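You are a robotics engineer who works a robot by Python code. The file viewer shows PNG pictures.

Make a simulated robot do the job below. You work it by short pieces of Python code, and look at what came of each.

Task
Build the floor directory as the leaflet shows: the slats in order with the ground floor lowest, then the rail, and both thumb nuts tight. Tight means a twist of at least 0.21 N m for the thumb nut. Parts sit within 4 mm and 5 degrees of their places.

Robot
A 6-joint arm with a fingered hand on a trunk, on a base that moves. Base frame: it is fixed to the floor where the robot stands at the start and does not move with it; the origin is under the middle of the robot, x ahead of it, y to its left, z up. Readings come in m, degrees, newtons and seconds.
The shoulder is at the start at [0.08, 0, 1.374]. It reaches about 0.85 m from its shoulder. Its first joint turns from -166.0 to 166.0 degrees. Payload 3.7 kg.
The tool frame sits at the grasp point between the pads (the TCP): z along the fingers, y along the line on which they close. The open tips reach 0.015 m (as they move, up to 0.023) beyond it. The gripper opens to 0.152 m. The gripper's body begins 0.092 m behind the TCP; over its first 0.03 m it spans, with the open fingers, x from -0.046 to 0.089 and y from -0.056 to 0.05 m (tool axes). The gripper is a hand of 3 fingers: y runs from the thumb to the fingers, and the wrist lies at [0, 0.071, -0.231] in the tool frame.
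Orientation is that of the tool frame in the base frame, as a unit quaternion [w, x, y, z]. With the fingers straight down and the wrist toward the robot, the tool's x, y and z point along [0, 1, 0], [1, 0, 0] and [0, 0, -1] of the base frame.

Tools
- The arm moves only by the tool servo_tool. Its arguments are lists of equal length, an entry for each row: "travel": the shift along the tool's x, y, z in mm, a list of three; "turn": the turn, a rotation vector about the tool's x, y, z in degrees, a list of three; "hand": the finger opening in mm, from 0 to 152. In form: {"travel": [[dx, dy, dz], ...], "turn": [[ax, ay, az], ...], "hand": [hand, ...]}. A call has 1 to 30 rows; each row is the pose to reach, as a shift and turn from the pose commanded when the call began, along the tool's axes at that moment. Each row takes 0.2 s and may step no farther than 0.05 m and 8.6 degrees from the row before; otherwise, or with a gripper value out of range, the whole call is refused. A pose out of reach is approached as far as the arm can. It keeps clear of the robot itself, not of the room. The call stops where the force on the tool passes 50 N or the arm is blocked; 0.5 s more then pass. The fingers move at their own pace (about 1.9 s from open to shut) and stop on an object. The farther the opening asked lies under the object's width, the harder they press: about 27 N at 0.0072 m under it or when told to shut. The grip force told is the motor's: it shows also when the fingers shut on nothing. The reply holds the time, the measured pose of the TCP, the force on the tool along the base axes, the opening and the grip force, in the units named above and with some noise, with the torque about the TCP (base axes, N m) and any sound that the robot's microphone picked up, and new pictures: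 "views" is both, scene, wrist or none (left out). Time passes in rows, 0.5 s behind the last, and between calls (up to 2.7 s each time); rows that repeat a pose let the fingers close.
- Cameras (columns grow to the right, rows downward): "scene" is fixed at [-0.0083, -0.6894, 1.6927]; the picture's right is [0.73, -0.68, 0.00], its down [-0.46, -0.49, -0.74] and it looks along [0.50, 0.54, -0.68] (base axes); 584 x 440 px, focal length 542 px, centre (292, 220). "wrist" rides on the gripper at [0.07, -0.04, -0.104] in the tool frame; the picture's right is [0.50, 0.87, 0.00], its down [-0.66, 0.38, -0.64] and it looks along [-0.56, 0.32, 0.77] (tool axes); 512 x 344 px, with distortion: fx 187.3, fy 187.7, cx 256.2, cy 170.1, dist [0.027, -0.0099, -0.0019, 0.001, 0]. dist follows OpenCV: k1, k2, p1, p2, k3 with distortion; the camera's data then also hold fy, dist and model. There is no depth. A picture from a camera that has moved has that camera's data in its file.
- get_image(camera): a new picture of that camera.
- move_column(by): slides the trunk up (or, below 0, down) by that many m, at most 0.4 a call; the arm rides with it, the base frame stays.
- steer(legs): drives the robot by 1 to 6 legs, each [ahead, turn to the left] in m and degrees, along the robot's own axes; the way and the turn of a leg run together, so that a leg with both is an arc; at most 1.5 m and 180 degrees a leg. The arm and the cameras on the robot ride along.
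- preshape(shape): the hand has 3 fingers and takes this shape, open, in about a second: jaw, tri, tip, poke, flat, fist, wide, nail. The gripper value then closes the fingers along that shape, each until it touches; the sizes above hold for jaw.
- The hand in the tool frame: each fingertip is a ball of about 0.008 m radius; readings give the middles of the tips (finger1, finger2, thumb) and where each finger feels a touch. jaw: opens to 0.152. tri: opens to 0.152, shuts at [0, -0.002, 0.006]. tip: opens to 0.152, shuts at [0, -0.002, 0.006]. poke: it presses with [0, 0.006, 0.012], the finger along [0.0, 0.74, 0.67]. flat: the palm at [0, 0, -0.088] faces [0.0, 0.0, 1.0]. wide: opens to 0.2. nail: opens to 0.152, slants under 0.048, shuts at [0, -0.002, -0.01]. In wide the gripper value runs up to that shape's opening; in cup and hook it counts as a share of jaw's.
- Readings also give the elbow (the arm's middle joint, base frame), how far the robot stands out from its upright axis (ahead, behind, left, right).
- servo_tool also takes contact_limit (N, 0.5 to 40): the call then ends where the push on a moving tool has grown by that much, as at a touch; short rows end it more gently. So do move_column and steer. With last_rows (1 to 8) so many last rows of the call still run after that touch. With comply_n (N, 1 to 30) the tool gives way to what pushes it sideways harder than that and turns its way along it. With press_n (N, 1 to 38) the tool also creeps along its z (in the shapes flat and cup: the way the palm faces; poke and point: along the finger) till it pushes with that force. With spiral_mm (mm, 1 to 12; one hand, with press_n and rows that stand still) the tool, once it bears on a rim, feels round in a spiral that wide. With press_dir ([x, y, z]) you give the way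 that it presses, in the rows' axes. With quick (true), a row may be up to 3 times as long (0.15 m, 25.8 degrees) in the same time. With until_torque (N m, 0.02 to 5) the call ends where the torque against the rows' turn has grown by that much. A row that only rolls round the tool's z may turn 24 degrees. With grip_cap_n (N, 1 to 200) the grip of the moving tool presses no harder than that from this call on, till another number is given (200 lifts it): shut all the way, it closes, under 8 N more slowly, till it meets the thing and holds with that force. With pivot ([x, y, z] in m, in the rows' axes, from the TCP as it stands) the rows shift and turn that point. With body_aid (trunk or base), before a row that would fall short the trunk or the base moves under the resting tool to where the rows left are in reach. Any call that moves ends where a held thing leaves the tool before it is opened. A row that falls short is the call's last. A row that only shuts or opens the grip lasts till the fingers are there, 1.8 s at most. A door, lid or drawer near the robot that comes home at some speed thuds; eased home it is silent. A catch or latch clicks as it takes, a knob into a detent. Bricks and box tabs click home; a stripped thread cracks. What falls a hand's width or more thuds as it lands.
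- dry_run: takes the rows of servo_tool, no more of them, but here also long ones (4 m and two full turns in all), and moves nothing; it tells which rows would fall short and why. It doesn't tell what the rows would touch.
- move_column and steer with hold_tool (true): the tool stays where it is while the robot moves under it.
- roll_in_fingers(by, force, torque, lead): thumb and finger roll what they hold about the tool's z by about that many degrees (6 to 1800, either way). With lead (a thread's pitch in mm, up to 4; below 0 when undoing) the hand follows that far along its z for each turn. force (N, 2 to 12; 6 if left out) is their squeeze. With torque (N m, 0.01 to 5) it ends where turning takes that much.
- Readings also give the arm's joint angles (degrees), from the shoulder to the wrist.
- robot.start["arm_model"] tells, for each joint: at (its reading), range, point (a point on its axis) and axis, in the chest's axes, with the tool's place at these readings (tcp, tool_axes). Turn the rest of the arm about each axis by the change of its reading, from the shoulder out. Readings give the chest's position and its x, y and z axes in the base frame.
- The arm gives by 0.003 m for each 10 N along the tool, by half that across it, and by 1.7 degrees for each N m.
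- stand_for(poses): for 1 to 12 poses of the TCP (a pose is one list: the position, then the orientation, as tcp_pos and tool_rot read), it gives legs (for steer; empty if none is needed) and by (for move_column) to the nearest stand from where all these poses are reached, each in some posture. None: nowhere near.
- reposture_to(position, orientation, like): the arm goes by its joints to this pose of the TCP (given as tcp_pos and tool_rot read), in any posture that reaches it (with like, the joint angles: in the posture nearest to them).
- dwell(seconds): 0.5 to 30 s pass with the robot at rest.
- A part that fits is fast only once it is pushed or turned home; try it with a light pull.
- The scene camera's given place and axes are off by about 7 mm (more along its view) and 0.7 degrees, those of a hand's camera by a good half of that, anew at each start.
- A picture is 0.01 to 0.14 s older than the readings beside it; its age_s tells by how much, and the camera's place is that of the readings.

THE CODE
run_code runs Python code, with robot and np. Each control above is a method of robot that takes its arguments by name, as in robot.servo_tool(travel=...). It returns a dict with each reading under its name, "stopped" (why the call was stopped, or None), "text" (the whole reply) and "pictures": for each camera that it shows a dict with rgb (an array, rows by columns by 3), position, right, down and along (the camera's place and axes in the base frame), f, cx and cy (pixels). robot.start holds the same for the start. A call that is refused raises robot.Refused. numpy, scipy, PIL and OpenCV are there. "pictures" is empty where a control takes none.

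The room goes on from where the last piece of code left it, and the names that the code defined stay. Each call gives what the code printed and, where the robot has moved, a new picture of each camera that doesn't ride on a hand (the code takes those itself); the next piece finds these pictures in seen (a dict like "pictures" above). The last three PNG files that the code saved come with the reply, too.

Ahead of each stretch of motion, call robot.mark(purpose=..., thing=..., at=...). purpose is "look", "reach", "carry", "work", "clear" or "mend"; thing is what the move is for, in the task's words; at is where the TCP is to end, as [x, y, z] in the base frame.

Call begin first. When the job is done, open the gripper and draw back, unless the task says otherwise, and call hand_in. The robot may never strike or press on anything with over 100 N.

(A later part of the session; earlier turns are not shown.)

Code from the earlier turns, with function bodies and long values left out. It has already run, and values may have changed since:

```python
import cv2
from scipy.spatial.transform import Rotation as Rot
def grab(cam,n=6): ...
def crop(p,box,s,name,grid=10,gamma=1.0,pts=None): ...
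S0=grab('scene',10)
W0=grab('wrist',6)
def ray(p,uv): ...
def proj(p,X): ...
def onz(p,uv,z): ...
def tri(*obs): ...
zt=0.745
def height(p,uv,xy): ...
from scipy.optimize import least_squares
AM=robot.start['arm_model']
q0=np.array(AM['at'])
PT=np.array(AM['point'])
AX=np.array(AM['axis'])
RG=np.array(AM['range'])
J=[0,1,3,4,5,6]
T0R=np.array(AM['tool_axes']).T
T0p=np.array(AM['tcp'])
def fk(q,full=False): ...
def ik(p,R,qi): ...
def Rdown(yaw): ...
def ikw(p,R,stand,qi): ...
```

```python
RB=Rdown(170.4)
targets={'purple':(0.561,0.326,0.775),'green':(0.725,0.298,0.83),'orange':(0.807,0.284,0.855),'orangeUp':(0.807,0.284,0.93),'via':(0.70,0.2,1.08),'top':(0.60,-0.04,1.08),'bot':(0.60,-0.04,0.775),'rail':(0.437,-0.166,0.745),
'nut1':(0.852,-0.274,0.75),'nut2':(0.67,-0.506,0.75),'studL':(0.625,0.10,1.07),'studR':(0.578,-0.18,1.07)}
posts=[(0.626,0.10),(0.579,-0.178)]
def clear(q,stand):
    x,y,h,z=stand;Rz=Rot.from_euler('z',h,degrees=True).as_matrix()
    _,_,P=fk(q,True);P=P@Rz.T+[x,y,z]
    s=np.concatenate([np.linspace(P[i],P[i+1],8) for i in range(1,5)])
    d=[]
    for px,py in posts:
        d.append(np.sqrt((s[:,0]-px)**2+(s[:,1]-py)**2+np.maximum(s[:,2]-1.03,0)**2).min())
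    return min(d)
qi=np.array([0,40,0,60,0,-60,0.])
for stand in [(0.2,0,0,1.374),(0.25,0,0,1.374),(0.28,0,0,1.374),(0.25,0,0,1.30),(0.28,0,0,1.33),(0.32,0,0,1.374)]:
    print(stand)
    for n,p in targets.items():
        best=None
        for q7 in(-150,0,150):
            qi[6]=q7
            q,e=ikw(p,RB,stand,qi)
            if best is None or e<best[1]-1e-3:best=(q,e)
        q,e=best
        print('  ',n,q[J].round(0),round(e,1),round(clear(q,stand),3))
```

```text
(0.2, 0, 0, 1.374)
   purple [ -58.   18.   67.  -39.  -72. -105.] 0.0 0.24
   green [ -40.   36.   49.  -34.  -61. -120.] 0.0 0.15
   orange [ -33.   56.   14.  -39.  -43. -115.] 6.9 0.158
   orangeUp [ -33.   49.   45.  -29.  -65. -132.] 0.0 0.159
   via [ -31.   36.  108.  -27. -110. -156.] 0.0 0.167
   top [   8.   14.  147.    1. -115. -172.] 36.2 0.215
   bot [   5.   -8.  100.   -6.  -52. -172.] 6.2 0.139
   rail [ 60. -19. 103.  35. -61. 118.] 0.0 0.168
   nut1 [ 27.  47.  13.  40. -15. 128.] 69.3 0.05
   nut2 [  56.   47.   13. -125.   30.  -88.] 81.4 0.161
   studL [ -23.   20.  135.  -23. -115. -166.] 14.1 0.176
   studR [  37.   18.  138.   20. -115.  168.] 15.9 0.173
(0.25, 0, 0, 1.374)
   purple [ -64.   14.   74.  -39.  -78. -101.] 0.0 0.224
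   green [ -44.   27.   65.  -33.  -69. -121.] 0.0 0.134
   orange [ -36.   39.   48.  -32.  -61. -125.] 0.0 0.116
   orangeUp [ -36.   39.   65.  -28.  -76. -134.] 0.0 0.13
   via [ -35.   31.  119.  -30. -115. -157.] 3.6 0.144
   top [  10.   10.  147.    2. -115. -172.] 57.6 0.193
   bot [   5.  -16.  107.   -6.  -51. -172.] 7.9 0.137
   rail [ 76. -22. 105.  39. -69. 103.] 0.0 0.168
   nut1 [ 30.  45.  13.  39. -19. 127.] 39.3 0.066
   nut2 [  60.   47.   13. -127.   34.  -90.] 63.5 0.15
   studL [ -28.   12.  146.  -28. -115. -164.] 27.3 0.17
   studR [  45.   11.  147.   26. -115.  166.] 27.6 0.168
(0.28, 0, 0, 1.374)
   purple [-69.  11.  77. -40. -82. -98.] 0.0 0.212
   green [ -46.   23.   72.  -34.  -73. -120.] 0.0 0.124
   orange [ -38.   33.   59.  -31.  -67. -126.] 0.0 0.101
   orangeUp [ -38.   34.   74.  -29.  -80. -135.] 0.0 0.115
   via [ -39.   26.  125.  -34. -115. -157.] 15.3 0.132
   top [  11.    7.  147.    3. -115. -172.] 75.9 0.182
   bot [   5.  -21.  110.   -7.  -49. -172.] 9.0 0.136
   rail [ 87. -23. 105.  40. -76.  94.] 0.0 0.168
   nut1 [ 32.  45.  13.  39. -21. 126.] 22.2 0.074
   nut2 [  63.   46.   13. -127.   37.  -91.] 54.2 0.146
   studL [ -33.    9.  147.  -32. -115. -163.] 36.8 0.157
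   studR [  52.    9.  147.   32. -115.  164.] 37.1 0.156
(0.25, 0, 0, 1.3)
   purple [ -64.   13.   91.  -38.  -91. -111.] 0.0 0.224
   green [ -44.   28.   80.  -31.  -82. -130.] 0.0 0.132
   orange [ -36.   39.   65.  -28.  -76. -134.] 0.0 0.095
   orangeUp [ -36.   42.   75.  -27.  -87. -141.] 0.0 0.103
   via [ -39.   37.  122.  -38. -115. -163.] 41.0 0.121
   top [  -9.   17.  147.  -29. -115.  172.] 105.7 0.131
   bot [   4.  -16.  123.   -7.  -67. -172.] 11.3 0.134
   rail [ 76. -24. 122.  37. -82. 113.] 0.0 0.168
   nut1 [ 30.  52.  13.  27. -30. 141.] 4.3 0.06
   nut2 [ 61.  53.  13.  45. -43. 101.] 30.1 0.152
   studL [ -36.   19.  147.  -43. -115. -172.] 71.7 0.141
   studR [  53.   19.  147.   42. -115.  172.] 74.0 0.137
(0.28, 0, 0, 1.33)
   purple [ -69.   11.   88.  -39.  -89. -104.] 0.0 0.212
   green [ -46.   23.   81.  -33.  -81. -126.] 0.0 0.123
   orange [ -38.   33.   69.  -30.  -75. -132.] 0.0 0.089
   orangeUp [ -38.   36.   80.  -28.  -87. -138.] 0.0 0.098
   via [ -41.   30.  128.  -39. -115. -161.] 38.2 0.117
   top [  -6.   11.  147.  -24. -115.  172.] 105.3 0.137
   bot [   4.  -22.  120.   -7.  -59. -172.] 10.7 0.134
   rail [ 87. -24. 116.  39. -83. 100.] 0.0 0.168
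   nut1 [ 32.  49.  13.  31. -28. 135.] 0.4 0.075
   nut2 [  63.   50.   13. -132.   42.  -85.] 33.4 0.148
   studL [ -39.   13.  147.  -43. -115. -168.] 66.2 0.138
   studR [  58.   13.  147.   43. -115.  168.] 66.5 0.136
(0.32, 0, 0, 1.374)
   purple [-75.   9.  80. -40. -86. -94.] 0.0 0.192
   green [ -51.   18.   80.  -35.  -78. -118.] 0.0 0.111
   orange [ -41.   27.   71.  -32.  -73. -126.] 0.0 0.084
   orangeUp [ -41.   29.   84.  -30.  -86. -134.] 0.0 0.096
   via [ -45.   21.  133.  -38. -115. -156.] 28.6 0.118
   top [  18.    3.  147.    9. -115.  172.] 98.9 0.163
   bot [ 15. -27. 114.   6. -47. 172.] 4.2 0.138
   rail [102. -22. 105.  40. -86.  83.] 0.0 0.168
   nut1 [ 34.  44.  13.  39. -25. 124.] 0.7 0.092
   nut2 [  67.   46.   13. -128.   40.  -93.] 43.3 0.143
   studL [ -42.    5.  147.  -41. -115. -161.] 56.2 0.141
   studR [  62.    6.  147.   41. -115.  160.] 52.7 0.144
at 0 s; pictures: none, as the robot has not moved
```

```python
Pw_tool=T0R.T@(PT[5]-T0p)
def ik_an(p,R,sh):
    # analytic-ish: position of wrist centre from joints 1,2,4 ; then the wrist
    pass
z7=np.zeros(7);p0z,R0z,P0z=fk(z7,True)
Wz=np.array([0.08,0,-0.6029]);Wt=R0z.T@(Wz-p0z);print(Wt)
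# axes at zero
def axes_at(q):
    R=np.eye(3);out=[]
    for j in J:
        a=AX[j]/np.linalg.norm(AX[j]);out.append(R@a);R=R@Rot.from_rotvec(a*np.radians(q[j]-q0[j])).as_matrix()
    return np.array(out)
print(axes_at(z7))
L1=np.hypot(0.035,0.3412);a1=np.arctan2(0.035,0.3412);L2=np.hypot(0.035,0.2617);a2=np.arctan2(-0.035,0.2617)
def Rz_(a):c,s=np.cos(a),np.sin(a);return np.array([[c,-s,0],[s,c,0],[0,0,1]])
def Ry_(a):c,s=np.cos(a),np.sin(a);return np.array([[c,0,s],[0,1,0],[-s,0,c]])
def ika(p,R,sh,h=0):
    W=np.array(p)+R@Wt-np.array(sh);r=np.hypot(W[0],W[1]);az=np.arctan2(W[1],W[0]);d=np.linalg.norm(W)
    c=(d*d-L1*L1-L2*L2)/(2*L1*L2)
    if abs(c)>1:return None
    g=np.arccos(c);th=np.arctan2(r,-W[2]);t1=th-np.arctan2(L2*np.sin(g),L1+L2*np.cos(g))
    q2=t1-a1;q4=t1+g-a2-q2
    Rf=Rz_(az)@Ry_(-(q2+q4));M=Rf.T@R@R0z.T
    sols=[]
    for sg in(1,-1):
        b=sg*np.arccos(np.clip(M[2,2],-1,1))
        a=np.arctan2(sg*M[1,2],sg*M[0,2]);cc=np.arctan2(sg*M[2,1],-sg*M[2,0])
        sols.append(np.degrees([-(az-np.radians(h)),q2,0,q4,-a,-b,-cc]))
    return sols
for s in ika((0.725,0.298,0.83),RB,(0.33,0,1.374)): print(s.round(1),fk(s)[0]+[0.25,0,1.374])
```

```text
[ 0.0001  0.0707 -0.2305]
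[[ 0.      0.0002 -1.    ]
 [-0.0001 -1.     -0.0003]
 [-0.0001 -1.     -0.0003]
 [ 0.      0.0003 -1.    ]
 [-0.0001 -1.     -0.0003]
 [-0.      0.0002 -1.    ]]
[ -43.6   27.1    0.    65.   -33.4  -69.1 -121.1] [0.7249 0.2978 0.8299]
[-43.6  27.1   0.   65.  146.6  69.1  58.9] [0.725  0.2978 0.8301]
at 0 s; pictures: none, as the robot has not moved
```

```python
def margin(q):
    m=np.minimum(q-RG[:,0],RG[:,1]-q);m[3]=min(q[3]-15,147-q[3]);m[0]=99;m[2]=99
    return min(m.min(),abs(q[5])-8)
def pathmargin(path,R,sh):
    best=-99,None
    qs=[ika(p,R,sh) for p in path]
    if any(q is None for q in qs):return best
    for b in (0,1):
        Q=np.array([q[b] for q in qs])
        if np.abs(np.diff(Q,axis=0)).max()>120: continue
        m=min(margin(q) for q in Q)
        if m>best[0]:best=m,Q
    return best
path=[(0.561,0.326,0.775),(0.807,0.284,0.855),(0.79,0.284,0.92),(0.68,0.25,1.0),(0.63,0.1,1.06),(0.60,-0.04,1.05),(0.60,-0.04,0.9),(0.60,-0.04,0.775)]
for nm,R in(('A',Rdown(-9.6)),('B',RB)):
    res=[]
    for sx in np.arange(0.05,0.5,0.02):
        for sy in np.arange(-0.4,0.7,0.02):
            for sz in (1.3,1.34,1.374,1.41,1.44,1.475):
                m,Q=pathmargin(path,R,(sx,sy,sz))
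                res.append((m,sx,sy,sz,Q))
    res.sort(key=lambda r:-r[0])
    print(nm)
    for r in res[:12]:print(np.round(r[:4],3))
    print(res[0][4].round(0))
```

```text
A
[-39.999   0.49   -0.12    1.34 ]
[-43.298   0.49   -0.1     1.34 ]
[-44.126   0.49    0.26    1.475]
[-44.414   0.49    0.28    1.475]
[-44.922   0.47    0.26    1.475]
[-45.874   0.45    0.26    1.475]
[-46.056   0.49    0.24    1.475]
[-47.285   0.47    0.24    1.475]
[-48.188   0.45    0.24    1.475]
[-48.429   0.49    0.42    1.34 ]
[-48.582   0.49    0.22    1.475]
[-48.759   0.43    0.24    1.475]
[[ -72.   29.    0.   56.   40.  -92.   81.]
 [ -45.   58.    0.   17.   32.  -99.   53.]
 [ -47.   48.    0.   53.   38. -120.   70.]
 [ -54.   35.    0.   97.   57. -137.  105.]
 [ -45.   27.    0.  136.  104. -147.  153.]
 [ -21.   17.    0.  158.  146. -145.  175.]
 [ -21.  -12.    0.  139.   50. -155.   72.]
 [ -21.  -18.    0.  116.   25. -131.   41.]]
B
[1.074 0.47  0.38  1.44 ]
[0.496 0.41  0.4   1.41 ]
[0.467 0.37  0.42  1.374]
[-0.034  0.43   0.4    1.41 ]
[-0.201  0.45   0.38   1.44 ]
[-0.4   0.39  0.4   1.41]
[-0.534  0.29   0.44   1.3  ]
[-0.666  0.49   0.38   1.44 ]
[-1.098  0.33   0.42   1.34 ]
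[-1.168  0.35   0.44   1.34 ]
[-1.302  0.43   0.38   1.44 ]
[-1.391  0.39   0.42   1.374]
[[  63.  -37.    0.  102.   44.  -48.  101.]
 [  18.   -3.    0.   98.    6.  -55.  170.]
 [  19.   -5.    0.  114.    6.  -70.  171.]
 [  40.  -14.    0.  141.   19.  -91.  156.]
 [  71.   10.    0.  131.   38. -114.  143.]
 [  82.   26.    0.  101.   40. -108.  127.]
 [  82.   20.    0.   78.   38.  -84.  109.]
 [  82.   30.    0.   32.   47.  -57.   83.]]
at 0 s; pictures: none, as the robot has not moved
```

```python
def Rlean(phi,yaw=170.4): return Rdown(yaw)@Rot.from_euler('y',phi,degrees=True).as_matrix()
for phi in (-20,-15,-10,10,15,20,25):
    R=Rlean(phi);res=[]
    for sx in np.arange(0.15,0.5,0.02):
        for sy in np.arange(-0.3,0.4,0.02):
            for sz in (1.34,1.374,1.41,1.44,1.475):
                m,Q=pathmargin(path,R,(sx,sy,sz))
                res.append((m,sx,sy,sz,Q))
    res.sort(key=lambda r:-r[0])
    print('phi',phi,'tool z',R[:,2])
    for r in res[:4]:print(np.round(r[:4],3))
    print(res[0][4].round(0))
# free trunk
res=[]
for sx in np.arange(0.15,0.5,0.02):
    for sy in np.arange(-0.3,0.4,0.02):
        ms=[];zs=[]
        for p in path:
            b=(-99,0)
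            for sz in (1.2,1.25,1.3,1.35,1.4,1.44,1.475):
                s=ika(p,RB,(sx,sy,sz))
                if s is not None and s[0][6]<0: b=max(b,(margin(s[0]),sz))
            ms.append(b[0]);zs.append(b[1])
        res.append((min(ms),sx,sy,zs))
res.sort(key=lambda r:-r[0])
for r in res[:5]:print(np.round(r[:3],3),r[3])
```

```text
phi -20 tool z [ 0.057   0.3372 -0.9397]
[-3.673  0.31  -0.1    1.374]
[-4.828  0.27  -0.08   1.34 ]
[-5.404  0.47   0.3    1.44 ]
[-5.755  0.31  -0.08   1.374]
[[ -65.   19.    0.   63.  -40.  -59.  -84.]
 [ -38.   49.    0.   26.  -29.  -37. -108.]
 [ -39.   40.    0.   59.  -21.  -59. -120.]
 [ -45.   25.    0.  103.  -22.  -89. -126.]
 [ -29.   16.    0.  138.  -12. -111. -143.]
 [   2.    7.    0.  151.   11. -114. -156.]
 [   2.  -13.    0.  129.   10.  -73. -164.]
 [   2.  -15.    0.  103.   14.  -46. -171.]]
phi -15 tool z [ 0.0432  0.2552 -0.9659]
[-3.633  0.31  -0.08   1.374]
[-4.315  0.29  -0.06   1.374]
[-4.439  0.47   0.32   1.44 ]
[-4.569  0.43   0.34   1.41 ]
[[ -64.   19.    0.   65.  -39.  -63.  -89.]
 [ -37.   48.    0.   28.  -30.  -42. -112.]
 [ -38.   40.    0.   59.  -23.  -63. -123.]
 [ -44.   26.    0.  104.  -24.  -93. -130.]
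 [ -29.   17.    0.  138.  -16. -115. -148.]
 [   2.    8.    0.  151.    7. -117. -161.]
 [   2.  -12.    0.  130.    7.  -76. -166.]
 [   2.  -14.    0.  104.    9.  -48. -170.]]
phi -10 tool z [ 0.029   0.1712 -0.9848]
[-3.049  0.47   0.34   1.44 ]
[-3.323  0.33  -0.06   1.41 ]
[-3.371  0.45   0.34   1.44 ]
[-3.527  0.41   0.36   1.41 ]
[[  71.  -37.    0.  101.   46.  -60.  100.]
 [  18.   -4.    0.   98.   16.  -56.  171.]
 [  19.   -6.    0.  115.   15.  -70.  174.]
 [  41.  -15.    0.  141.   27.  -93.  161.]
 [  73.    9.    0.  132.   46. -118.  151.]
 [  83.   26.    0.  101.   46. -114.  135.]
 [  83.   20.    0.   77.   41.  -92.  114.]
 [  83.   30.    0.   30.   46.  -65.   88.]]
phi 10 tool z [-0.029  -0.1712 -0.9848]
[-5.384  0.49   0.38   1.41 ]
[-6.562  0.49   0.38   1.44 ]
[-6.727  0.39   0.     1.44 ]
[-7.339  0.45   0.     1.475]
[[  19.  -45.    0.  110.   -3.  -24.  169.]
 [  10.   -7.    0.  108.   -8.  -61.  177.]
 [  11.   -8.    0.  123.   -7.  -75.  175.]
 [  32.  -17.    0.  150.    7.  -93.  157.]
 [  71.    8.    0.  142.   34. -117.  140.]
 [  83.   23.    0.  113.   38. -110.  125.]
 [  83.   13.    0.   94.   35.  -85.  107.]
 [  83.   15.    0.   63.   41.  -63.   89.]]
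phi 15 tool z [-0.0432 -0.2552 -0.9659]
[-10.343   0.43    0.      1.44 ]
[-11.822   0.41   -0.02    1.41 ]
[-12.553   0.45    0.      1.44 ]
[-13.022   0.45    0.02    1.44 ]
[[ -80.   28.    0.   33.  -41.  -79.  -81.]
 [ -48.   38.    0.   33.  -45.  -66. -111.]
 [ -50.   30.    0.   63.  -41.  -83. -125.]
 [ -59.   16.    0.  104.  -45. -109. -136.]
 [ -51.   -1.    0.  142.  -49. -119. -159.]
 [ -15.  -22.    0.  157.  -27. -100. -174.]
 [ -15.  -32.    0.  127.  -30.  -65. -155.]
 [ -15.  -26.    0.   97.  -41.  -44. -137.]]
phi 20 tool z [-0.057  -0.3372 -0.9397]
[-8.914  0.43   0.02   1.44 ]
[-11.117   0.45    0.02    1.44 ]
[-12.984   0.47    0.02    1.44 ]
[-13.242   0.43    0.      1.41 ]
[[ -79.   30.    0.   28.  -41.  -80.  -83.]
 [ -48.   40.    0.   27.  -48.  -67. -111.]
 [ -49.   30.    0.   61.  -43.  -85. -127.]
 [ -59.   16.    0.  103.  -48. -111. -140.]
 [ -50.   -1.    0.  141.  -52. -119. -163.]
 [ -15.  -22.    0.  156.  -31.  -99. -178.]
 [ -15.  -31.    0.  126.  -34.  -65. -157.]
 [ -15.  -25.    0.   95.  -45.  -45. -137.]]
phi 25 tool z [-0.0705 -0.4167 -0.9063]
[-9.394  0.45   0.04   1.44 ]
[-11.249   0.47    0.04    1.44 ]
[-12.736   0.49    0.04    1.44 ]
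[-13.144   0.49    0.06    1.44 ]
[[ -82.   31.    0.   22.  -40.  -82.  -82.]
 [ -49.   36.    0.   34.  -49.  -73. -114.]
 [ -51.   28.    0.   64.  -46.  -89. -129.]
 [ -61.   14.    0.  104.  -51. -114. -142.]
 [ -53.   -4.    0.  142.  -57. -121. -165.]
 [ -16.  -27.    0.  156.  -35.  -96. -178.]
 [ -16.  -34.    0.  125.  -39.  -65. -155.]
 [ -16.  -27.    0.   94.  -51.  -47. -134.]]
[11.563  0.31  -0.1  ] [1.3, 1.2, 1.25, 1.475, 1.475, 1.475, 1.475, 1.44]
[ 9.625  0.33  -0.12 ] [1.3, 1.2, 1.25, 1.475, 1.475, 1.475, 1.475, 1.44]
[ 8.833  0.31  -0.08 ] [1.35, 1.2, 1.3, 1.475, 1.475, 1.475, 1.475, 1.44]
[ 8.37  0.33 -0.1 ] [1.35, 1.2, 1.3, 1.475, 1.475, 1.475, 1.475, 1.44]
[ 8.264  0.35  -0.14 ] [1.3, 1.2, 1.25, 1.475, 1.475, 1.475, 1.475, 1.4]
at 0 s; pictures: none, as the robot has not moved
```

```python
print('legs',onz(S0,(197,331),0),onz(S0,(182,311),0),onz(W0,(213,186),0),onz(W0,(302,93),0))
for psi in (50.4,110.4,230.4,290.4):
    R=Rdown(psi);res=[]
    for sx in np.arange(0.1,0.46,0.02):
        for sy in np.arange(-0.3,0.5,0.02):
            for sz in (1.34,1.374,1.41,1.44,1.475):
                m,Q=pathmargin(path,R,(sx,sy,sz))
                res.append((m,sx,sy,sz,Q))
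    res.sort(key=lambda r:-r[0])
    print('psi',psi)
    for r in res[:6]:print(np.round(r[:4],3))
    print(res[0][4].round(0))
```

```text
legs [0.5698 0.4529 0.    ] [0.5827 0.5704 0.    ] [ 0.3675 -0.5714  0.    ] [0.5448 0.4564 0.    ]
psi 50.4
[-17.225   0.44    0.38    1.44 ]
[-17.288   0.44    0.34    1.475]
[-18.426   0.44    0.44    1.374]
[-18.447   0.42    0.44    1.374]
[-18.722   0.44    0.4     1.41 ]
[-18.751   0.42    0.4     1.41 ]
[[  -0.  -19.    0.   94.  -30. -102.  -49.]
 [   6.   21.    0.   66.  -34. -109.  -61.]
 [   6.   17.    0.   86.  -39. -121.  -72.]
 [  15.    5.    0.  122.  -52. -132. -100.]
 [  44.   15.    0.  122.  -49. -122. -127.]
 [  61.   27.    0.   99.  -39. -106. -129.]
 [  61.   21.    0.   76.  -37.  -82. -111.]
 [  61.   33.    0.   26.  -48.  -53.  -83.]]
psi 110.4
[10.242  0.34   0.26   1.475]
[10.072  0.3    0.3    1.44 ]
[9.806 0.34  0.28  1.475]
[9.634 0.3   0.32  1.44 ]
[9.196 0.28  0.34  1.41 ]
[9.196 0.36  0.26  1.475]
[[ -34.   -5.    0.   74.  -39.  -82.  -66.]
 [ -12.   34.    0.   35.  -43.  -69.  -83.]
 [ -12.   24.    0.   67.  -40.  -86.  -97.]
 [ -10.    6.    0.  111.  -41. -105. -116.]
 [  19.    5.    0.  128.  -30. -103. -145.]
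 [  45.   12.    0.  116.  -16.  -90. -161.]
 [  45.    6.    0.   90.  -18.  -60. -151.]
 [  45.   13.    0.   51.  -32.  -31. -133.]]
psi 230.4
[-4.097  0.32   0.1    1.475]
[-4.665  0.34   0.08   1.475]
[-5.176  0.3    0.18   1.475]
[-5.188  0.32   0.12   1.475]
[-5.212  0.3    0.06   1.44 ]
[-6.04   0.34   0.1    1.475]
[[ -41.   -1.    0.   70.   12.  -30.  162.]
 [ -16.   38.    0.   27.   38.  -36.  121.]
 [ -17.   26.    0.   64.   25.  -58.  139.]
 [ -17.    8.    0.  110.   21.  -83.  150.]
 [  12.    4.    0.  130.   37. -108.  138.]
 [  40.    8.    0.  122.   47. -119.  118.]
 [  40.    1.    0.   96.   40.  -95.   94.]
 [  40.    7.    0.   59.   42.  -72.   75.]]
psi 290.4
[-24.983   0.44   -0.14    1.374]
[-25.088   0.44   -0.16    1.34 ]
[-25.614   0.44   -0.14    1.34 ]
[-25.868   0.42   -0.14    1.34 ]
[-26.064   0.44   -0.12    1.34 ]
[-26.523   0.44   -0.1     1.34 ]
[[ -70.   24.    0.   58.   31.  -54.  127.]
 [ -42.   50.    0.   25.   41.  -65.   98.]
 [ -44.   42.    0.   57.   37.  -83.  114.]
 [ -51.   29.    0.  101.   35. -104.  137.]
 [ -39.   19.    0.  139.   52. -129.  152.]
 [ -10.    7.    0.  156.   80. -140.  154.]
 [ -10.  -16.    0.  134.   46. -118.  102.]
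 [ -10.  -18.    0.  109.   40.  -97.   82.]]
at 0 s; pictures: none, as the robot has not moved
```

```python
for i in range(5):
    p=robot.get_image(camera='wrist')['pictures']['wrist'];print(p['position'],p['along'],p['right'])
def adj(p,d):
    q=dict(p);Rc=np.stack([p['right'],p['down'],p['along']],1)
    U,_,Vt=np.linalg.svd(Rc);Rc=U@Vt
    q['position']=np.array(p['position'])+Rc@d[:3];Rc=Rc@Rot.from_rotvec(d[3:6]).as_matrix()
    q['right'],q['down'],q['along']=Rc.T;return q
pairs=[((436.5,259),(283.7,276)),((240,225),(288,228.5)),((272,210.7),(303.5,237)),((165.7,177.5),(340,177.5)),((200.7,221.5),(290.5,209.5)),((315.3,390.5),(208,260)),((318,56.3),(437.5,310)),((207.5,211.3),(291.5,223)),((162,136.5),(426.5,139)),((143.5,115),(491.5,100)),((146,281),(236,132)),((84,178),(345,33))]
pairs=pairs[:10]
X0=np.array([tri((S0,a),(W0,b))[0] for a,b in pairs])
def f(x):
    s=adj(S0,x[:6]);w=adj(W0,x[6:12]);X=x[12:].reshape(-1,3)
    r=[(proj(s,X)-np.array([a for a,b in pairs])).ravel()/0.7,(proj(w,X)-np.array([b for a,b in pairs])).ravel()/0.7,x[:3]/0.005,x[3:6]/0.008,x[6:9]/0.0025,x[9:12]/0.004]
    r.append([(X[1,2]-X[2,2])/0.002,(X[3,2]-X[4,2])/0.002,(X[5,2]-X[4,2])/0.005,(X[0,2]-X[1,2])/0.006])
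    return np.concatenate(r)
s=least_squares(f,np.r_[np.zeros(12),X0.ravel()],loss='soft_l1');print(s.x[:12],s.cost);print(s.x[12:].reshape(-1,3))
S1=adj(S0,s.x[:6])
for n,uv,z in [('postL foot',(263,229),.012),('postR foot',(318.5,291.5),.012),('rail h1',(243,286),.008),('rail h2',(316,380),.008),('nut1',(436.7,257.5),.012),('nut2',(479,365.3),.012),('oL',(243.5,111),.123),('oR',(291.3,154),.123)]:
    print(n,onz(S1,uv,0.745+z))
```

```text
[0.1082 0.6494 1.1899] [ 0.3222 -0.5577 -0.765 ] [0.8663 0.4996 0.0007]
[0.1082 0.6494 1.1899] [ 0.3222 -0.5577 -0.765 ] [0.8663 0.4996 0.0007]
[0.1082 0.6494 1.1899] [ 0.3222 -0.5577 -0.765 ] [0.8663 0.4996 0.0007]
[0.1082 0.6494 1.1899] [ 0.3222 -0.5577 -0.765 ] [0.8663 0.4996 0.0007]
[0.1082 0.6494 1.1899] [ 0.3222 -0.5577 -0.765 ] [0.8663 0.4996 0.0007]
[-0.0028  0.002  -0.0013 -0.0042 -0.0085  0.0008  0.0007  0.0004  0.0002 -0.0016  0.0009 -0.0019] 3.404290568531829
[[ 0.8266 -0.2742  0.7586]
 [ 0.5608  0.1307  0.7611]
 [ 0.6542  0.1151  0.7616]
 [ 0.5388  0.4351  0.75  ]
 [ 0.5044  0.2223  0.7487]
 [ 0.3838 -0.3185  0.7495]
 [ 0.9932  0.2972  1.0101]
 [ 0.5171  0.2019  0.7889]
 [ 0.6583  0.6471  0.7288]
 [ 0.6765  0.7844  0.7366]]
postL foot [0.597  0.0839 0.757 ]
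postR foot [ 0.556  -0.1538  0.757 ]
rail h1 [ 0.4453 -0.0237  0.753 ]
rail h2 [ 0.399  -0.3048  0.753 ]
nut1 [ 0.8327 -0.2709  0.757 ]
nut2 [ 0.6542 -0.502   0.757 ]
oL [0.803  0.4035 0.868 ]
oR [0.7605 0.1555 0.868 ]
at 0 s; pictures: none, as the robot has not moved
```

```python
FC=np.array([0.585,-0.035]);U=np.array([np.sin(np.radians(9.6)),np.cos(np.radians(9.6))]);N=np.array([U[1],-U[0]])
posts=[FC+0.138*U,FC-0.138*U]
names=['purple','blue','white','red','green','yellow','orange']
SL={n:np.r_[np.array([0.54,0.325])+N*0.0415*i,0.792+0.0133*i] for i,n in enumerate(names)}
def links(q,sh):
    _,_,P=fk(q,True);return P+np.array(sh)-[0.08,0,0]
def clr(q,sh):
    P=links(q,sh);s=np.concatenate([np.linspace(P[i],P[i+1],12) for i in range(1,5)])
    return min(np.sqrt((s[:,0]-px)**2+(s[:,1]-py)**2+np.maximum(s[:,2]-1.03,0)**2).min() for px,py in posts)
for sx,sy in[(0.30,-0.08),(0.31,-0.095),(0.32,-0.08),(0.29,-0.06),(0.30,-0.11),(0.33,-0.10)]:
    print(sx,sy)
    for n,p in(('top',np.r_[FC,1.06]),('bot',np.r_[FC,0.778])):
        for sz in(1.44,1.475):
            s=ika(p,RB,(sx,sy,sz));print('   ',n,sz,s[0].round(0),round(clr(s[0],(sx,sy,sz)),3))
    for n in('purple','white','green','orange'):
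        p=SL[n]-[0,0,0.018]
        for sz in np.arange(1.475,1.1,-0.01):
            s=ika(p,RB,(sx,sy,sz))
            if s is not None and s[0][3]>28:
                print('   ',n,round(sz,3),s[0].round(0),round(clr(s[0],(sx,sy,sz)),3));break
```

```text
0.3 -0.08
    top 1.44 [ -15.    1.    0.  143.  -16. -106. -165.] 0.224
    top 1.475 [ -15.   -4.    0.  138.  -15.  -97. -163.] 0.246
    bot 1.44 [ -15.  -10.    0.   88.  -23.  -43. -144.] 0.14
    bot 1.475 [ -15.   -8.    0.   77.  -27.  -35. -138.] 0.14
    purple 1.395 [-68.  34.   0.  36. -43. -66. -86.] 0.219
    white 1.395 [-58.  38.   0.  33. -43. -61. -94.] 0.173
    green 1.365 [ -49.   44.    0.   34.  -39.  -61. -107.] 0.132
    orange 1.305 [ -42.   56.    0.   28.  -35.  -62. -118.] 0.106
0.31 -0.095
    top 1.44 [ -19.    0.    0.  144.  -19. -107. -163.] 0.218
    top 1.475 [ -19.   -5.    0.  139.  -18.  -98. -160.] 0.239
    bot 1.44 [ -19.  -11.    0.   89.  -26.  -45. -138.] 0.14
    bot 1.475 [ -19.   -8.    0.   78.  -31.  -37. -132.] 0.14
    purple 1.385 [-70.  36.   0.  34. -43. -68. -85.] 0.214
    white 1.385 [-60.  40.   0.  33. -42. -63. -94.] 0.168
    green 1.365 [ -51.   47.    0.   28.  -40.  -60. -103.] 0.131
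    orange 1.295 [ -44.   57.    0.   30.  -35.  -64. -117.] 0.099
0.32 -0.08
    top 1.44 [ -16.   -2.    0.  147.  -17. -107. -165.] 0.221
    top 1.475 [ -16.   -7.    0.  142.  -16.  -97. -162.] 0.244
    bot 1.44 [ -16.  -13.    0.   91.  -24.  -43. -141.] 0.14
    bot 1.475 [ -16.  -11.    0.   80.  -29.  -36. -136.] 0.14
    purple 1.405 [-70.  33.   0.  34. -44. -66. -82.] 0.214
    white 1.405 [-60.  36.   0.  35. -43. -63. -93.] 0.168
    green 1.385 [ -51.   42.    0.   34.  -40.  -61. -104.] 0.131
    orange 1.335 [ -43.   52.    0.   31.  -36.  -61. -115.] 0.108
0.29 -0.06
    top 1.44 [  -9.    2.    0.  142.  -12. -105. -169.] 0.231
    top 1.475 [  -9.   -3.    0.  137.  -12.  -96. -167.] 0.25
    bot 1.44 [  -9.   -9.    0.   87.  -18.  -41. -151.] 0.14
    bot 1.475 [  -9.   -7.    0.   76.  -22.  -33. -146.] 0.14
    purple 1.415 [-66.  33.   0.  33. -45. -62. -84.] 0.227
    white 1.415 [-56.  38.   0.  28. -45. -56. -92.] 0.182
    green 1.385 [ -47.   44.    0.   29.  -40.  -56. -106.] 0.144
    orange 1.315 [ -40.   54.    0.   30.  -34.  -61. -120.] 0.111
0.3 -0.11
    top 1.44 [ -22.    2.    0.  141.  -21. -107. -161.] 0.215
    top 1.475 [ -22.   -2.    0.  137.  -20.  -98. -158.] 0.236
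    bot 1.44 [ -22.   -9.    0.   87.  -28.  -46. -135.] 0.14
    bot 1.475 [ -22.   -6.    0.   76.  -32.  -39. -128.] 0.14
    purple 1.365 [-69.  39.   0.  33. -43. -69. -86.] 0.215
    white 1.365 [-60.  44.   0.  28. -42. -63. -94.] 0.168
    green 1.325 [ -51.   49.    0.   33.  -38.  -65. -108.] 0.121
    orange 1.235 [ -44.   62.    0.   31.  -33.  -70. -121.] 0.083
0.33 -0.1
    top 1.44 [ -22.   -2.    0.  147.  -21. -108. -161.] 0.213
    top 1.475 [ -22.   -8.    0.  142.  -20.  -99. -157.] 0.235
    bot 1.44 [ -22.  -14.    0.   91.  -29.  -46. -134.] 0.14
    bot 1.475 [ -22.  -11.    0.   81.  -33.  -39. -127.] 0.14
    purple 1.385 [-72.  35.   0.  36. -43. -70. -83.] 0.206
    white 1.395 [-62.  39.   0.  30. -43. -63. -90.] 0.164
    green 1.375 [ -53.   45.    0.   31.  -41.  -62. -102.] 0.126
    orange 1.315 [ -46.   53.    0.   33.  -36.  -65. -115.] 0.096
at 0 s; pictures: none, as the robot has not moved
```

```python
from scipy.spatial.transform import Slerp
s40,c40=np.sin(np.radians(40)),np.cos(np.radians(40));c30=np.cos(np.radians(30))
CR=np.array([[0.5,c30,0],[-c30*c40,0.5*c40,-s40],[-c30*s40,0.5*s40,c40]]).T   # camera axes in the tool frame
CP=np.array([0.07,-0.04,-0.104])
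def toolpose(p):
    Rc=np.stack([p['right'],p['down'],p['along']],1);U_,_,Vt=np.linalg.svd(Rc);R=U_@Vt@CR.T
    return np.array(p['position'])-R@CP,R
def pose(): return toolpose(robot.get_image(camera='wrist')['pictures']['wrist'])
def rows_for(poses,start=None):
    p0,R0=start if start is not None else pose()
    tr=[(R0.T@(np.array(p)-p0)*1000).round(3).tolist() for p,R in poses]
    tu=[np.degrees(Rot.from_matrix(R0.T@R).as_rotvec()).round(3).tolist() for p,R in poses]
    return tr,tu
def steps(poses,start):
    P=[start]+list(poses)
    return max(np.linalg.norm(np.array(b[0])-a[0]) for a,b in zip(P,P[1:])),max(np.degrees(Rot.from_matrix(a[1].T@b[1]).magnitude()) for a,b in zip(P,P[1:]))
def ease(n,a=0.25):
    t=np.linspace(0,1,n*20+1);v=np.minimum(1,np.minimum((t+0.02)/a,(1.02-t)/a));s=np.r_[0,np.cumsum((v[1:]+v[:-1])/2)];return (s/s[-1])[20::20]
print(pose())
stand=(0.231,-0.045,-22.0);Rs=Rz_(np.radians(stand[2]));SH=np.r_[np.array(stand[:2])+0.08*Rs[:2,0],1.374]
pre=np.r_[SL['green'][:2],0.97]
qg=ika(pre,RB,SH,stand[2])[0];print(qg)
flip=[fk(q0+(qg-q0)*s) for s in ease(28,0.12)]
for p,R in flip[::3]:print(Rs@p+[stand[0],stand[1],1.374],R[:,2])
flipc=[(p+[0,0,1.374],R) for p,R in flip];print(steps(flipc,pose()))
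def tob(p,R,sz): return Rs.T@(np.array(p)-[stand[0],stand[1],0])+[0,0,1.374-sz],Rs.T@R
ex=[tob(SL['green']-[0,0,0.018],RB,1.374),tob(pre,RB,1.46),tob([0.66,0.2,1.06],RB,1.46),tob(np.r_[FC,1.06],RB,1.46),tob(np.r_[FC,0.9],RB,1.46),tob(np.r_[FC,0.778],RB,1.46)]
tr,tu=rows_for(flipc[1::2]+ex)
r=robot.dry_run(travel=tr,turn=tu,hand=[40]*len(tr));print(r['text'])
```

```text
(array([0.1483, 0.5793, 1.086 ]), array([[ 0.0006,  1.    ,  0.0015],
       [ 1.    , -0.0006, -0.0011],
       [-0.0011,  0.0015, -1.    ]]))
[ -71.4319   40.6874    0.       70.6108  -33.4527  -88.2756 -126.9464]
[0.5904 0.439  1.0827] [ 0.0155  0.0314 -0.9994]
[0.6303 0.4592 1.0681] [ 0.1124  0.2702 -0.9562]
[0.6654 0.4794 1.0618] [ 0.1507  0.5121 -0.8456]
[0.6843 0.4921 1.0595] [ 0.0994  0.6797 -0.7267]
[0.6887 0.4936 1.0535] [-0.0175  0.7552 -0.6552]
[0.6846 0.4804 1.0389] [-0.1501  0.7323 -0.6642]
[0.6798 0.4503 1.0164] [-0.2387  0.6155 -0.7511]
[0.6811 0.4028 0.9915] [-0.235   0.4191 -0.877 ]
[0.6922 0.3403 0.9734] [-0.1196  0.1673 -0.9786]
[0.7036 0.2971 0.9699] [-0.0001  0.0003 -1.    ]
(np.float64(0.023175497803586978), np.float64(8.664810361581948))
would fall short: row 13, 14, 15, 16, 17, 18, 19, 20 (row 13: joint 5 at its end (1 is at the shoulder); short by 0.036 m and 267.0 degrees; another posture of the arm reaches the last pose; with body_aid the robot looks for a place from which the rows are in reach)
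fingertips at the last pose, as now bent (base frame): [[0.298, 0.062, 0.684], [0.267, 0.205, 0.685], [0.406, 0.16, 0.684]]
at 0 s; pictures: scene
```

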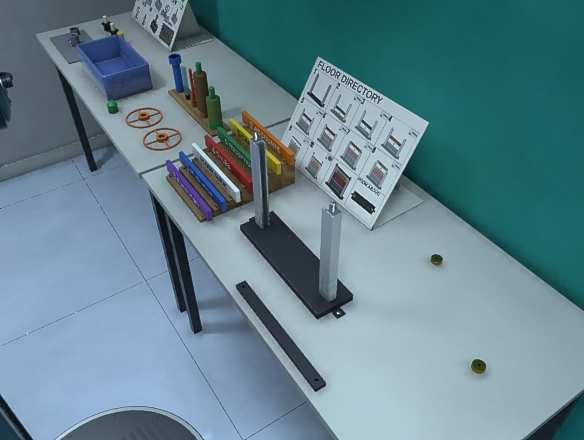

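```python
def rows_for(poses,start=None):
    p0,R0=start if start is not None else pose()
    tr=[(R0.T@(np.array(p)-p0)*1000).round(3).tolist() for p,R in poses]
    tu=[];prev=np.zeros(3)
    for p,R in poses:
        v=np.degrees(Rot.from_matrix(R0.T@R).as_rotvec());n=np.linalg.norm(v)
        if n>1e-6:
            w=v*(n-360)/n
            if np.linalg.norm(w-prev)<np.linalg.norm(v-prev):v=w
        prev=v;tu.append(v.round(3).tolist())
    return tr,tu
tr,tu=rows_for(flipc[1::2]+ex)
r=robot.dry_run(travel=tr,turn=tu,hand=[40]*len(tr));print(r['text'])
tr,tu=rows_for(flipc);print(np.linalg.norm(np.diff(tu,axis=0),axis=1).round(1))
```

```text
every row is in reach
fingertips at the last pose, as now bent (base frame): [[0.298, 0.062, 0.684], [0.267, 0.205, 0.685], [0.406, 0.16, 0.684]]
[ 5.   7.4  8.1  8.2  8.2  8.2  8.2  8.3  8.3  8.3  8.4  8.5  8.5  8.6  8.7  8.8  9.   9.2  9.4  9.7 10.  10.4 10.8 11.3 10.7  7.5  4. ]
at 0 s; pictures: scene
```

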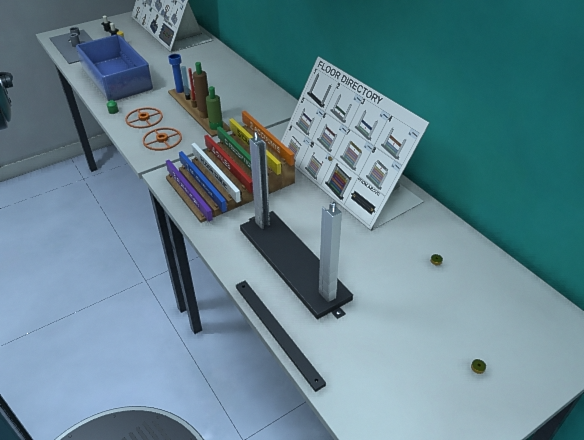

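```python
robot.mark(purpose='reach',thing='ground floor slat (green, G Reception)',at=[0.704,0.297,0.825])
r=robot.steer(legs=[[0.2368,-22.0]]);print(r['text'])
W1=grab('wrist',6);print(toolpose(W1))
crop(W1,(0,0,512,344),3,'a.png',grid=20)
```

```text
clock: 2.4
tcp_pos: [0.5841, 0.437, 1.0852]
tool_rot: [0.0, 0.83, 0.558, 0.0]
ft_force: [0.2, -0.1, -0.3]
moment: [-0.03, 0.0, 0.03]
gripper_width: 0.1519
finger_force: 0.0
shape: jaw
fingertips: [[0.0726, 0.0424, 0.0058], [-0.0732, 0.0422, 0.0062], [0.0005, -0.0846, 0.006]]
joint angles: [-76.6, 69.9, 0.0, 33.4, 41.3, -108.8, 88.5]
elbow: [0.4967, 0.1972, 1.2879]
trunk travel left (down, up): [-0.734, 0.106]
robot x, y, heading: [0.2288, -0.0421, -22.1]
stands out: [0.271, 0.268, 0.675, 0.304]
chest position: [0.2306, -0.0441, 1.3738]
chest axes: [[0.9264, -0.3766, 0.0006], [0.3766, 0.9264, -0.0002], [-0.0005, 0.0004, 1.0]]
(array([0.5852, 0.4357, 1.0849]), array([[ 0.3757,  0.9267, -0.    ],
       [ 0.9267, -0.3757,  0.0001],
       [ 0.0001, -0.    , -1.    ]]))
at 2 s; pictures: scene, a.png
```

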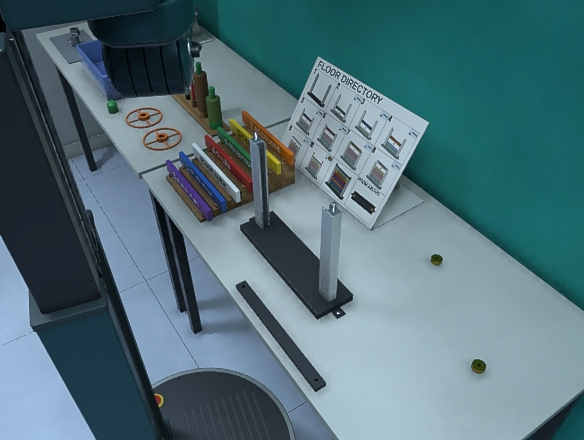

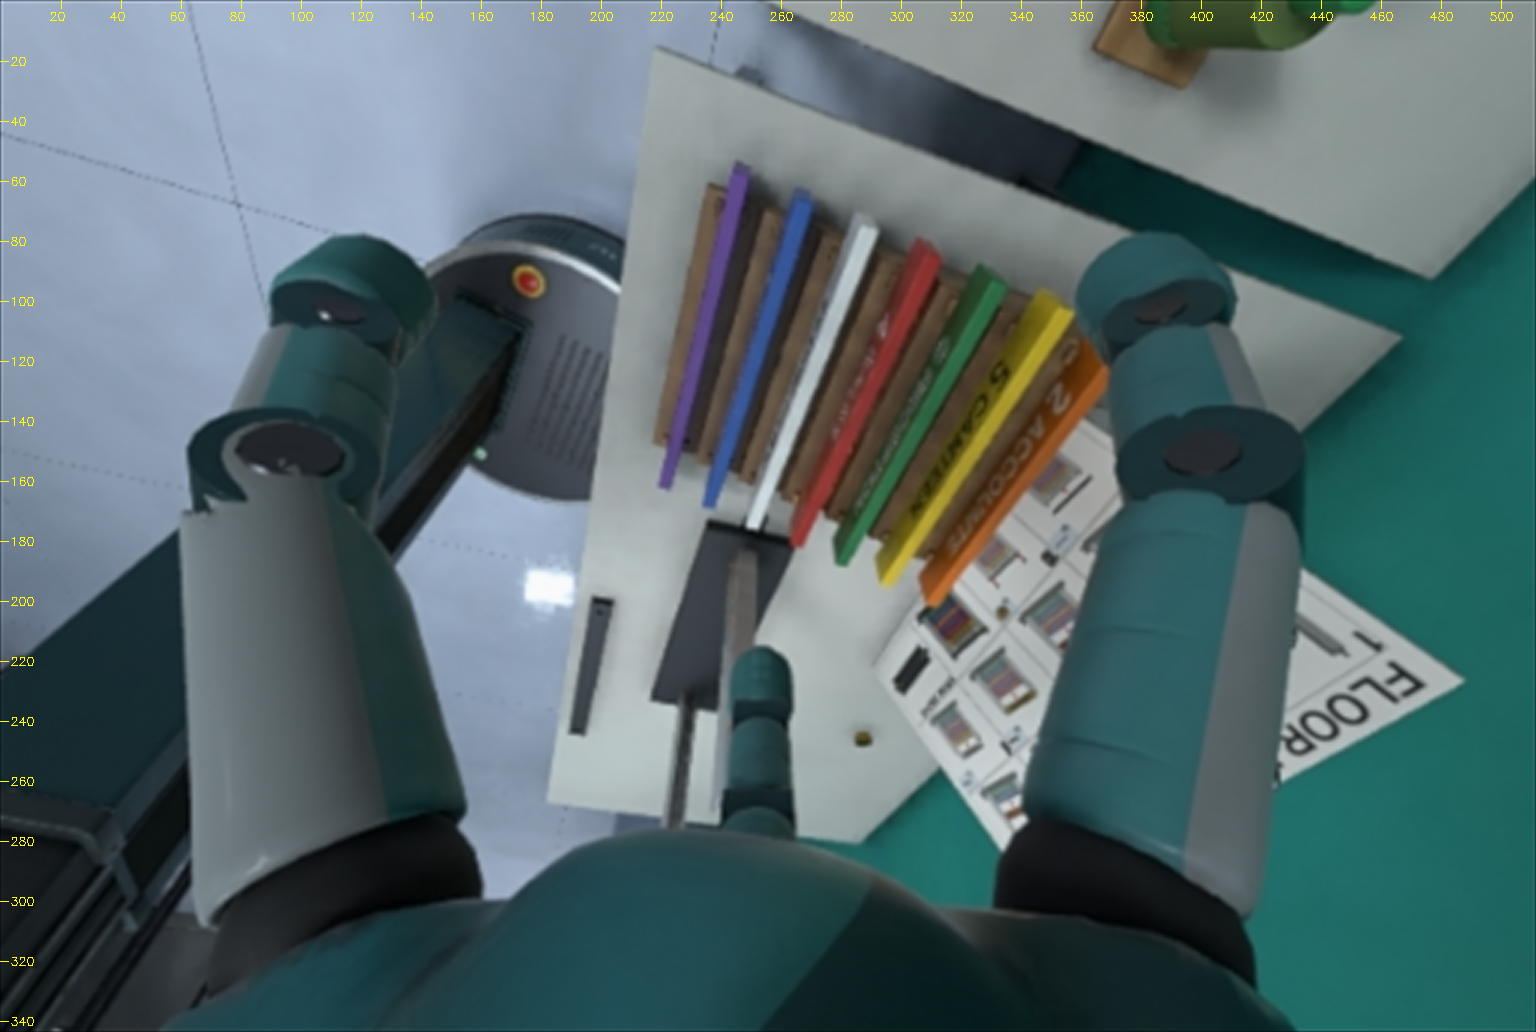

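```python
crop(W1,(205,40,385,130),8,'a.png',grid=10,gamma=0.8)
crop(W1,(180,130,330,260),9,'b.png',grid=10,gamma=0.8)
```

```text
at 2 s; pictures: a.png, b.png
```

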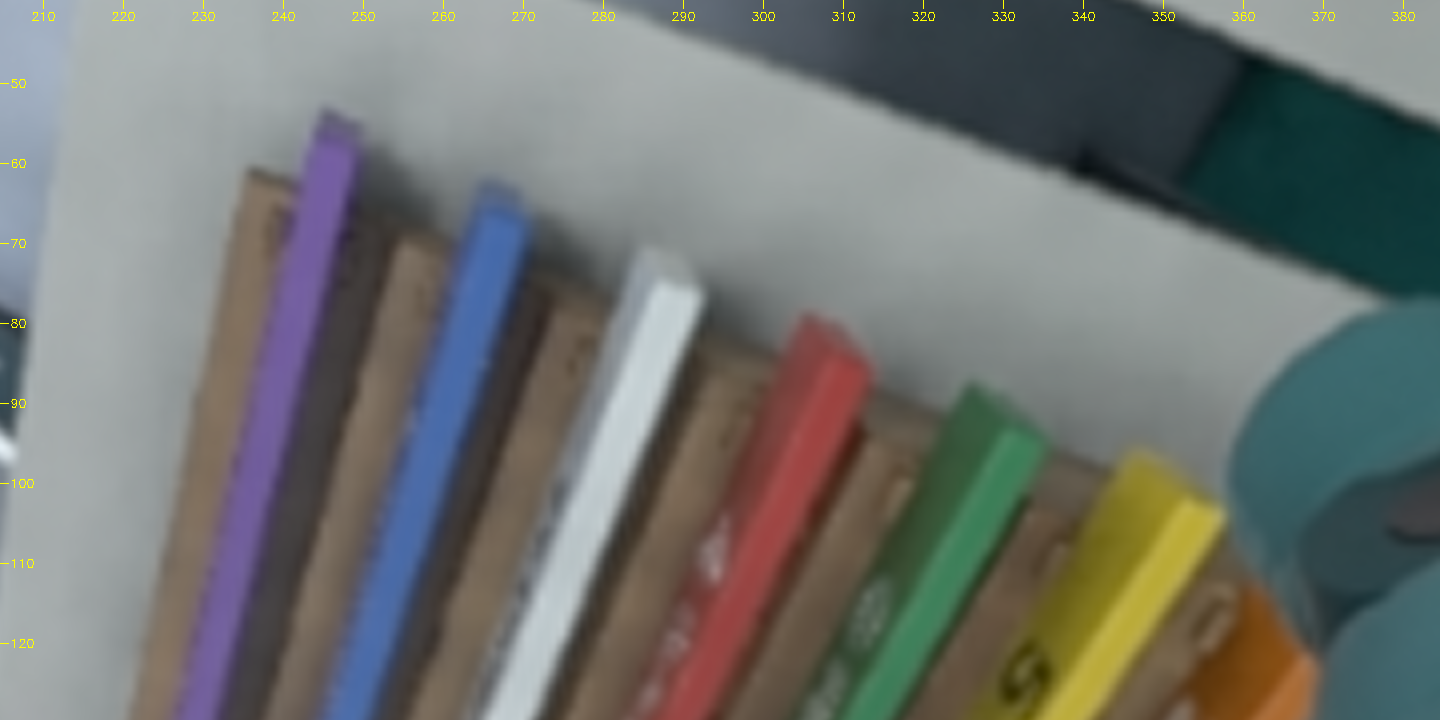

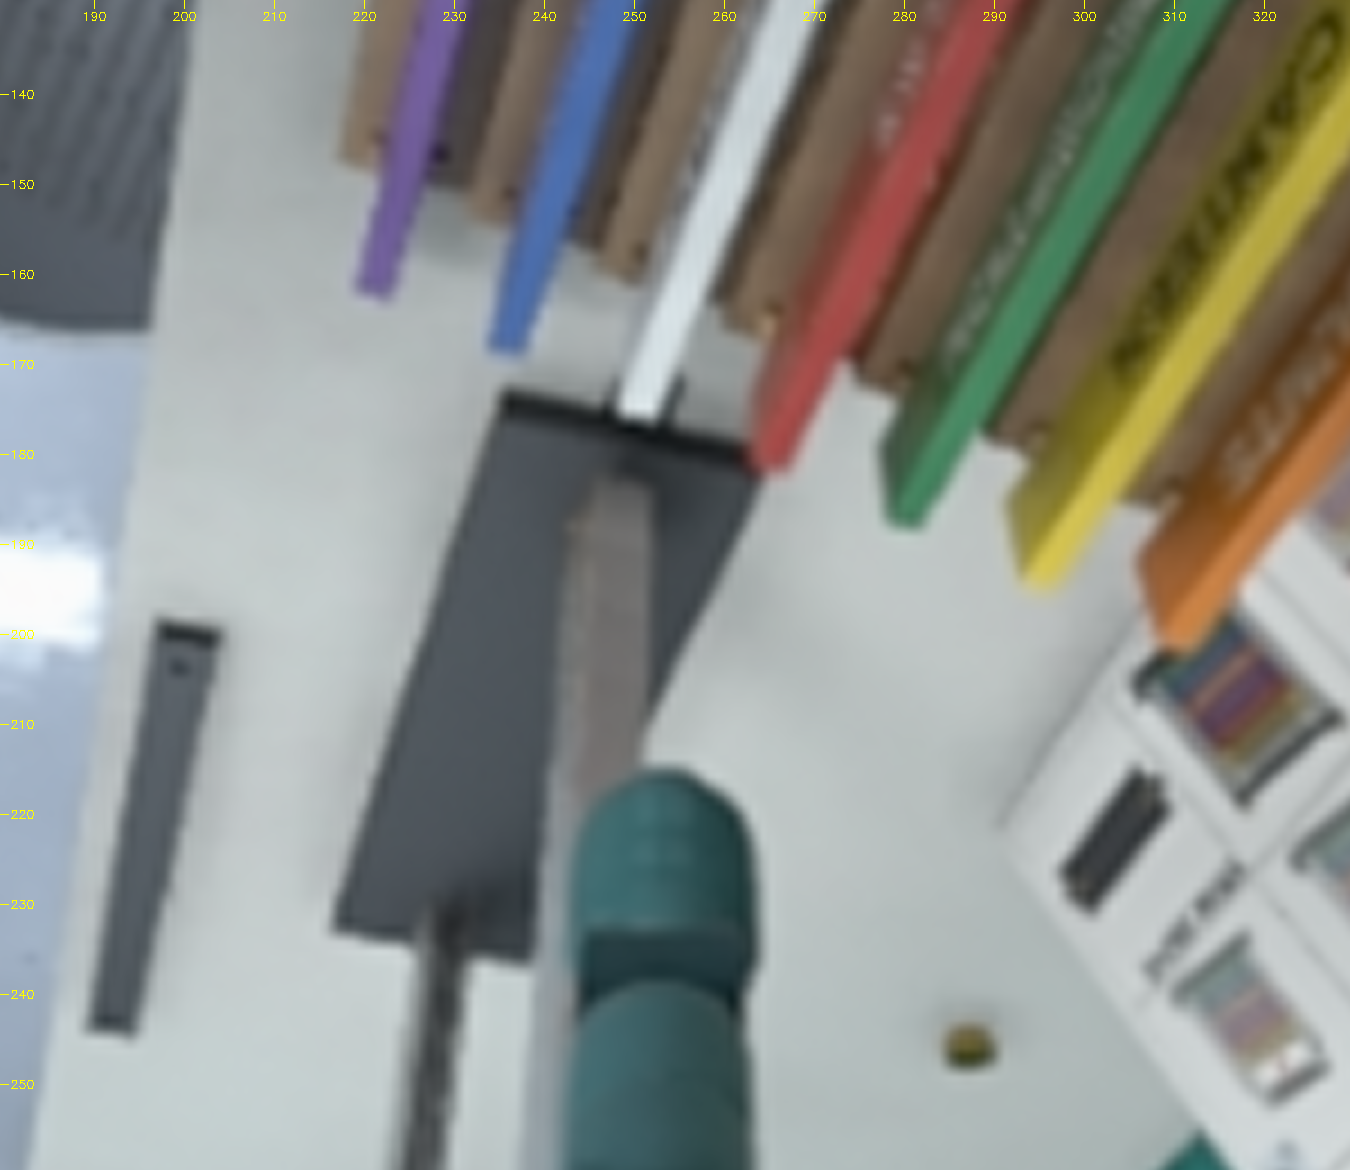

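```python
V={'S0':S0,'W0':W0,'W1':W1}
obs={
'purpleL':{'S0':(167.5,160.2),'W1':(246.6,58.0)},'purpleR':{'S0':(209.3,210.3),'W1':(221,162.5)},
'blueL':{'S0':(180.5,151.5),'W1':(267.5,66.3)},'blueR':{'S0':(223,200),'W1':(235.8,168.7)},
'whiteL':{'S0':(192.8,143.2),'W1':(289.7,75.3)},'whiteR':{'S0':(237,190.7),'W1':(250.3,176.2)},
'redL':{'S0':(205.7,135),'W1':(311,85)},'redR':{'S0':(250.5,181),'W1':(265.3,182.2)},
'greenL':{'S0':(218.5,127),'W1':(332.7,94)},
'yellowL':{'S0':(231,118.7),'W1':(355,103)},'yellowR':{'S0':(278,163),'W1':(295.2,195.2)},
'orangeR':{'S0':(291.3,154),'W1':(310.3,202.3)},
'bNL':{'S0':(240,225),'W0':(288,228.5),'W1':(234.8,175.5)},'bFL':{'S0':(272,210.7),'W0':(303.5,237)},
'bNR':{'S0':(317,314.3),'W1':(216.3,233)},'bFR':{'S0':(352.5,294.5),'W1':(238.3,236.7)},
'rackNL':{'S0':(165.7,177),'W0':(340,178.5),'W1':(235.5,61.5)},'rackNR':{'S0':(200.7,219.5),'W1':(217,147.3)},
'h1':{'S0':(243,286),'W1':(199.4,203.6)},'railNR':{'S0':(315.3,388.3),'W1':(189.2,244)},
'nut1':{'S0':(436.5,259),'W0':(283.7,276),'W1':(287.2,246)},
'leafTL':{'S0':(318,56.3),'W0':(437.5,310),'W1':(487.7,226.3)},'leafBR':{'S0':(371.5,229),'W1':(290.7,221)},
'tabNL':{'S0':(141.5,175),'W1':(218,15)}}
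def pBA(obs,V):
    ks=list(obs);X0=np.array([tri(*[(V[v],uv) for v,uv in obs[k].items()])[0] for k in ks])
    def f(x):
        C={v:adj(p,x[:6] if v[0]=='S' else x[6:12]) for v,p in V.items()};X=x[12:].reshape(-1,3)
        r=[(proj(C[v],X[i])[0]-uv)/0.5 for i,k in enumerate(ks) for v,uv in obs[k].items()]
        r+=[x[:3]/0.005,x[3:6]/0.008,x[6:9]/0.0025,x[9:12]/0.004]
        for a,b in [(n+'L',n+'R') for n in names]+[('bNL','bNR'),('bFL','bFR'),('bNL','bFL')]:
            if a in ks and b in ks:r.append([(X[ks.index(a),2]-X[ks.index(b),2])/0.0005])
        return np.concatenate(r)
    s=least_squares(f,np.r_[np.zeros(12),X0.ravel()],loss='soft_l1');print(s.x[:12],s.cost)
    return s.x[:12],dict(zip(ks,s.x[12:].reshape(-1,3)))
cal,PX=pBA(obs,V)
for k,v in PX.items():print(k,v)
for n in names:
    if n+'L' in PX and n+'R' in PX:
        a,b=PX[n+'L'],PX[n+'R'];print(n,(a+b)/2,np.linalg.norm(a-b).round(4),np.degrees(np.arctan2((a-b)[0],(a-b)[1])).round(2))
```

```text
[ 0.0006  0.0104 -0.0041 -0.0027 -0.0074  0.0071  0.0002  0.0003 -0.0002  0.0038  0.0003 -0.0009] 15.309682477830647
purpleL [0.5658 0.4481 0.7854]
purpleR [0.5231 0.1957 0.7854]
blueL [0.6061 0.4423 0.798 ]
blueR [0.5644 0.1905 0.7981]
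whiteL [0.6477 0.436  0.8108]
whiteR [0.6047 0.1815 0.8109]
redL [0.6883 0.4279 0.8228]
redR [0.646  0.1763 0.8229]
greenL [0.7297 0.4208 0.8332]
yellowL [0.7708 0.4142 0.8459]
yellowR [0.7285 0.1617 0.8459]
orangeR [0.769  0.1541 0.8592]
bNL [0.5626 0.1268 0.7547]
bFL [0.6571 0.1113 0.7548]
bNR [ 0.5068 -0.204   0.7547]
bFR [ 0.6014 -0.2197  0.7548]
rackNL [0.5426 0.4323 0.7471]
rackNR [0.5069 0.2184 0.749 ]
h1 [ 0.445  -0.0298  0.7492]
railNR [ 0.384  -0.3223  0.7473]
nut1 [ 0.8304 -0.28    0.7473]
leafTL [1.     0.2927 1.0029]
leafBR [ 0.8039 -0.1015  0.7395]
tabNL [0.5048 0.5001 0.7367]
purple [0.5444 0.3219 0.7854] 0.256 9.6
blue [0.5853 0.3164 0.798 ] 0.2552 9.41
white [0.6262 0.3087 0.8109] 0.258 9.58
red [0.6672 0.3021 0.8228] 0.2552 9.54
yellow [0.7497 0.2879 0.8459] 0.256 9.53
at 2 s; pictures: none, as the robot has not moved
```

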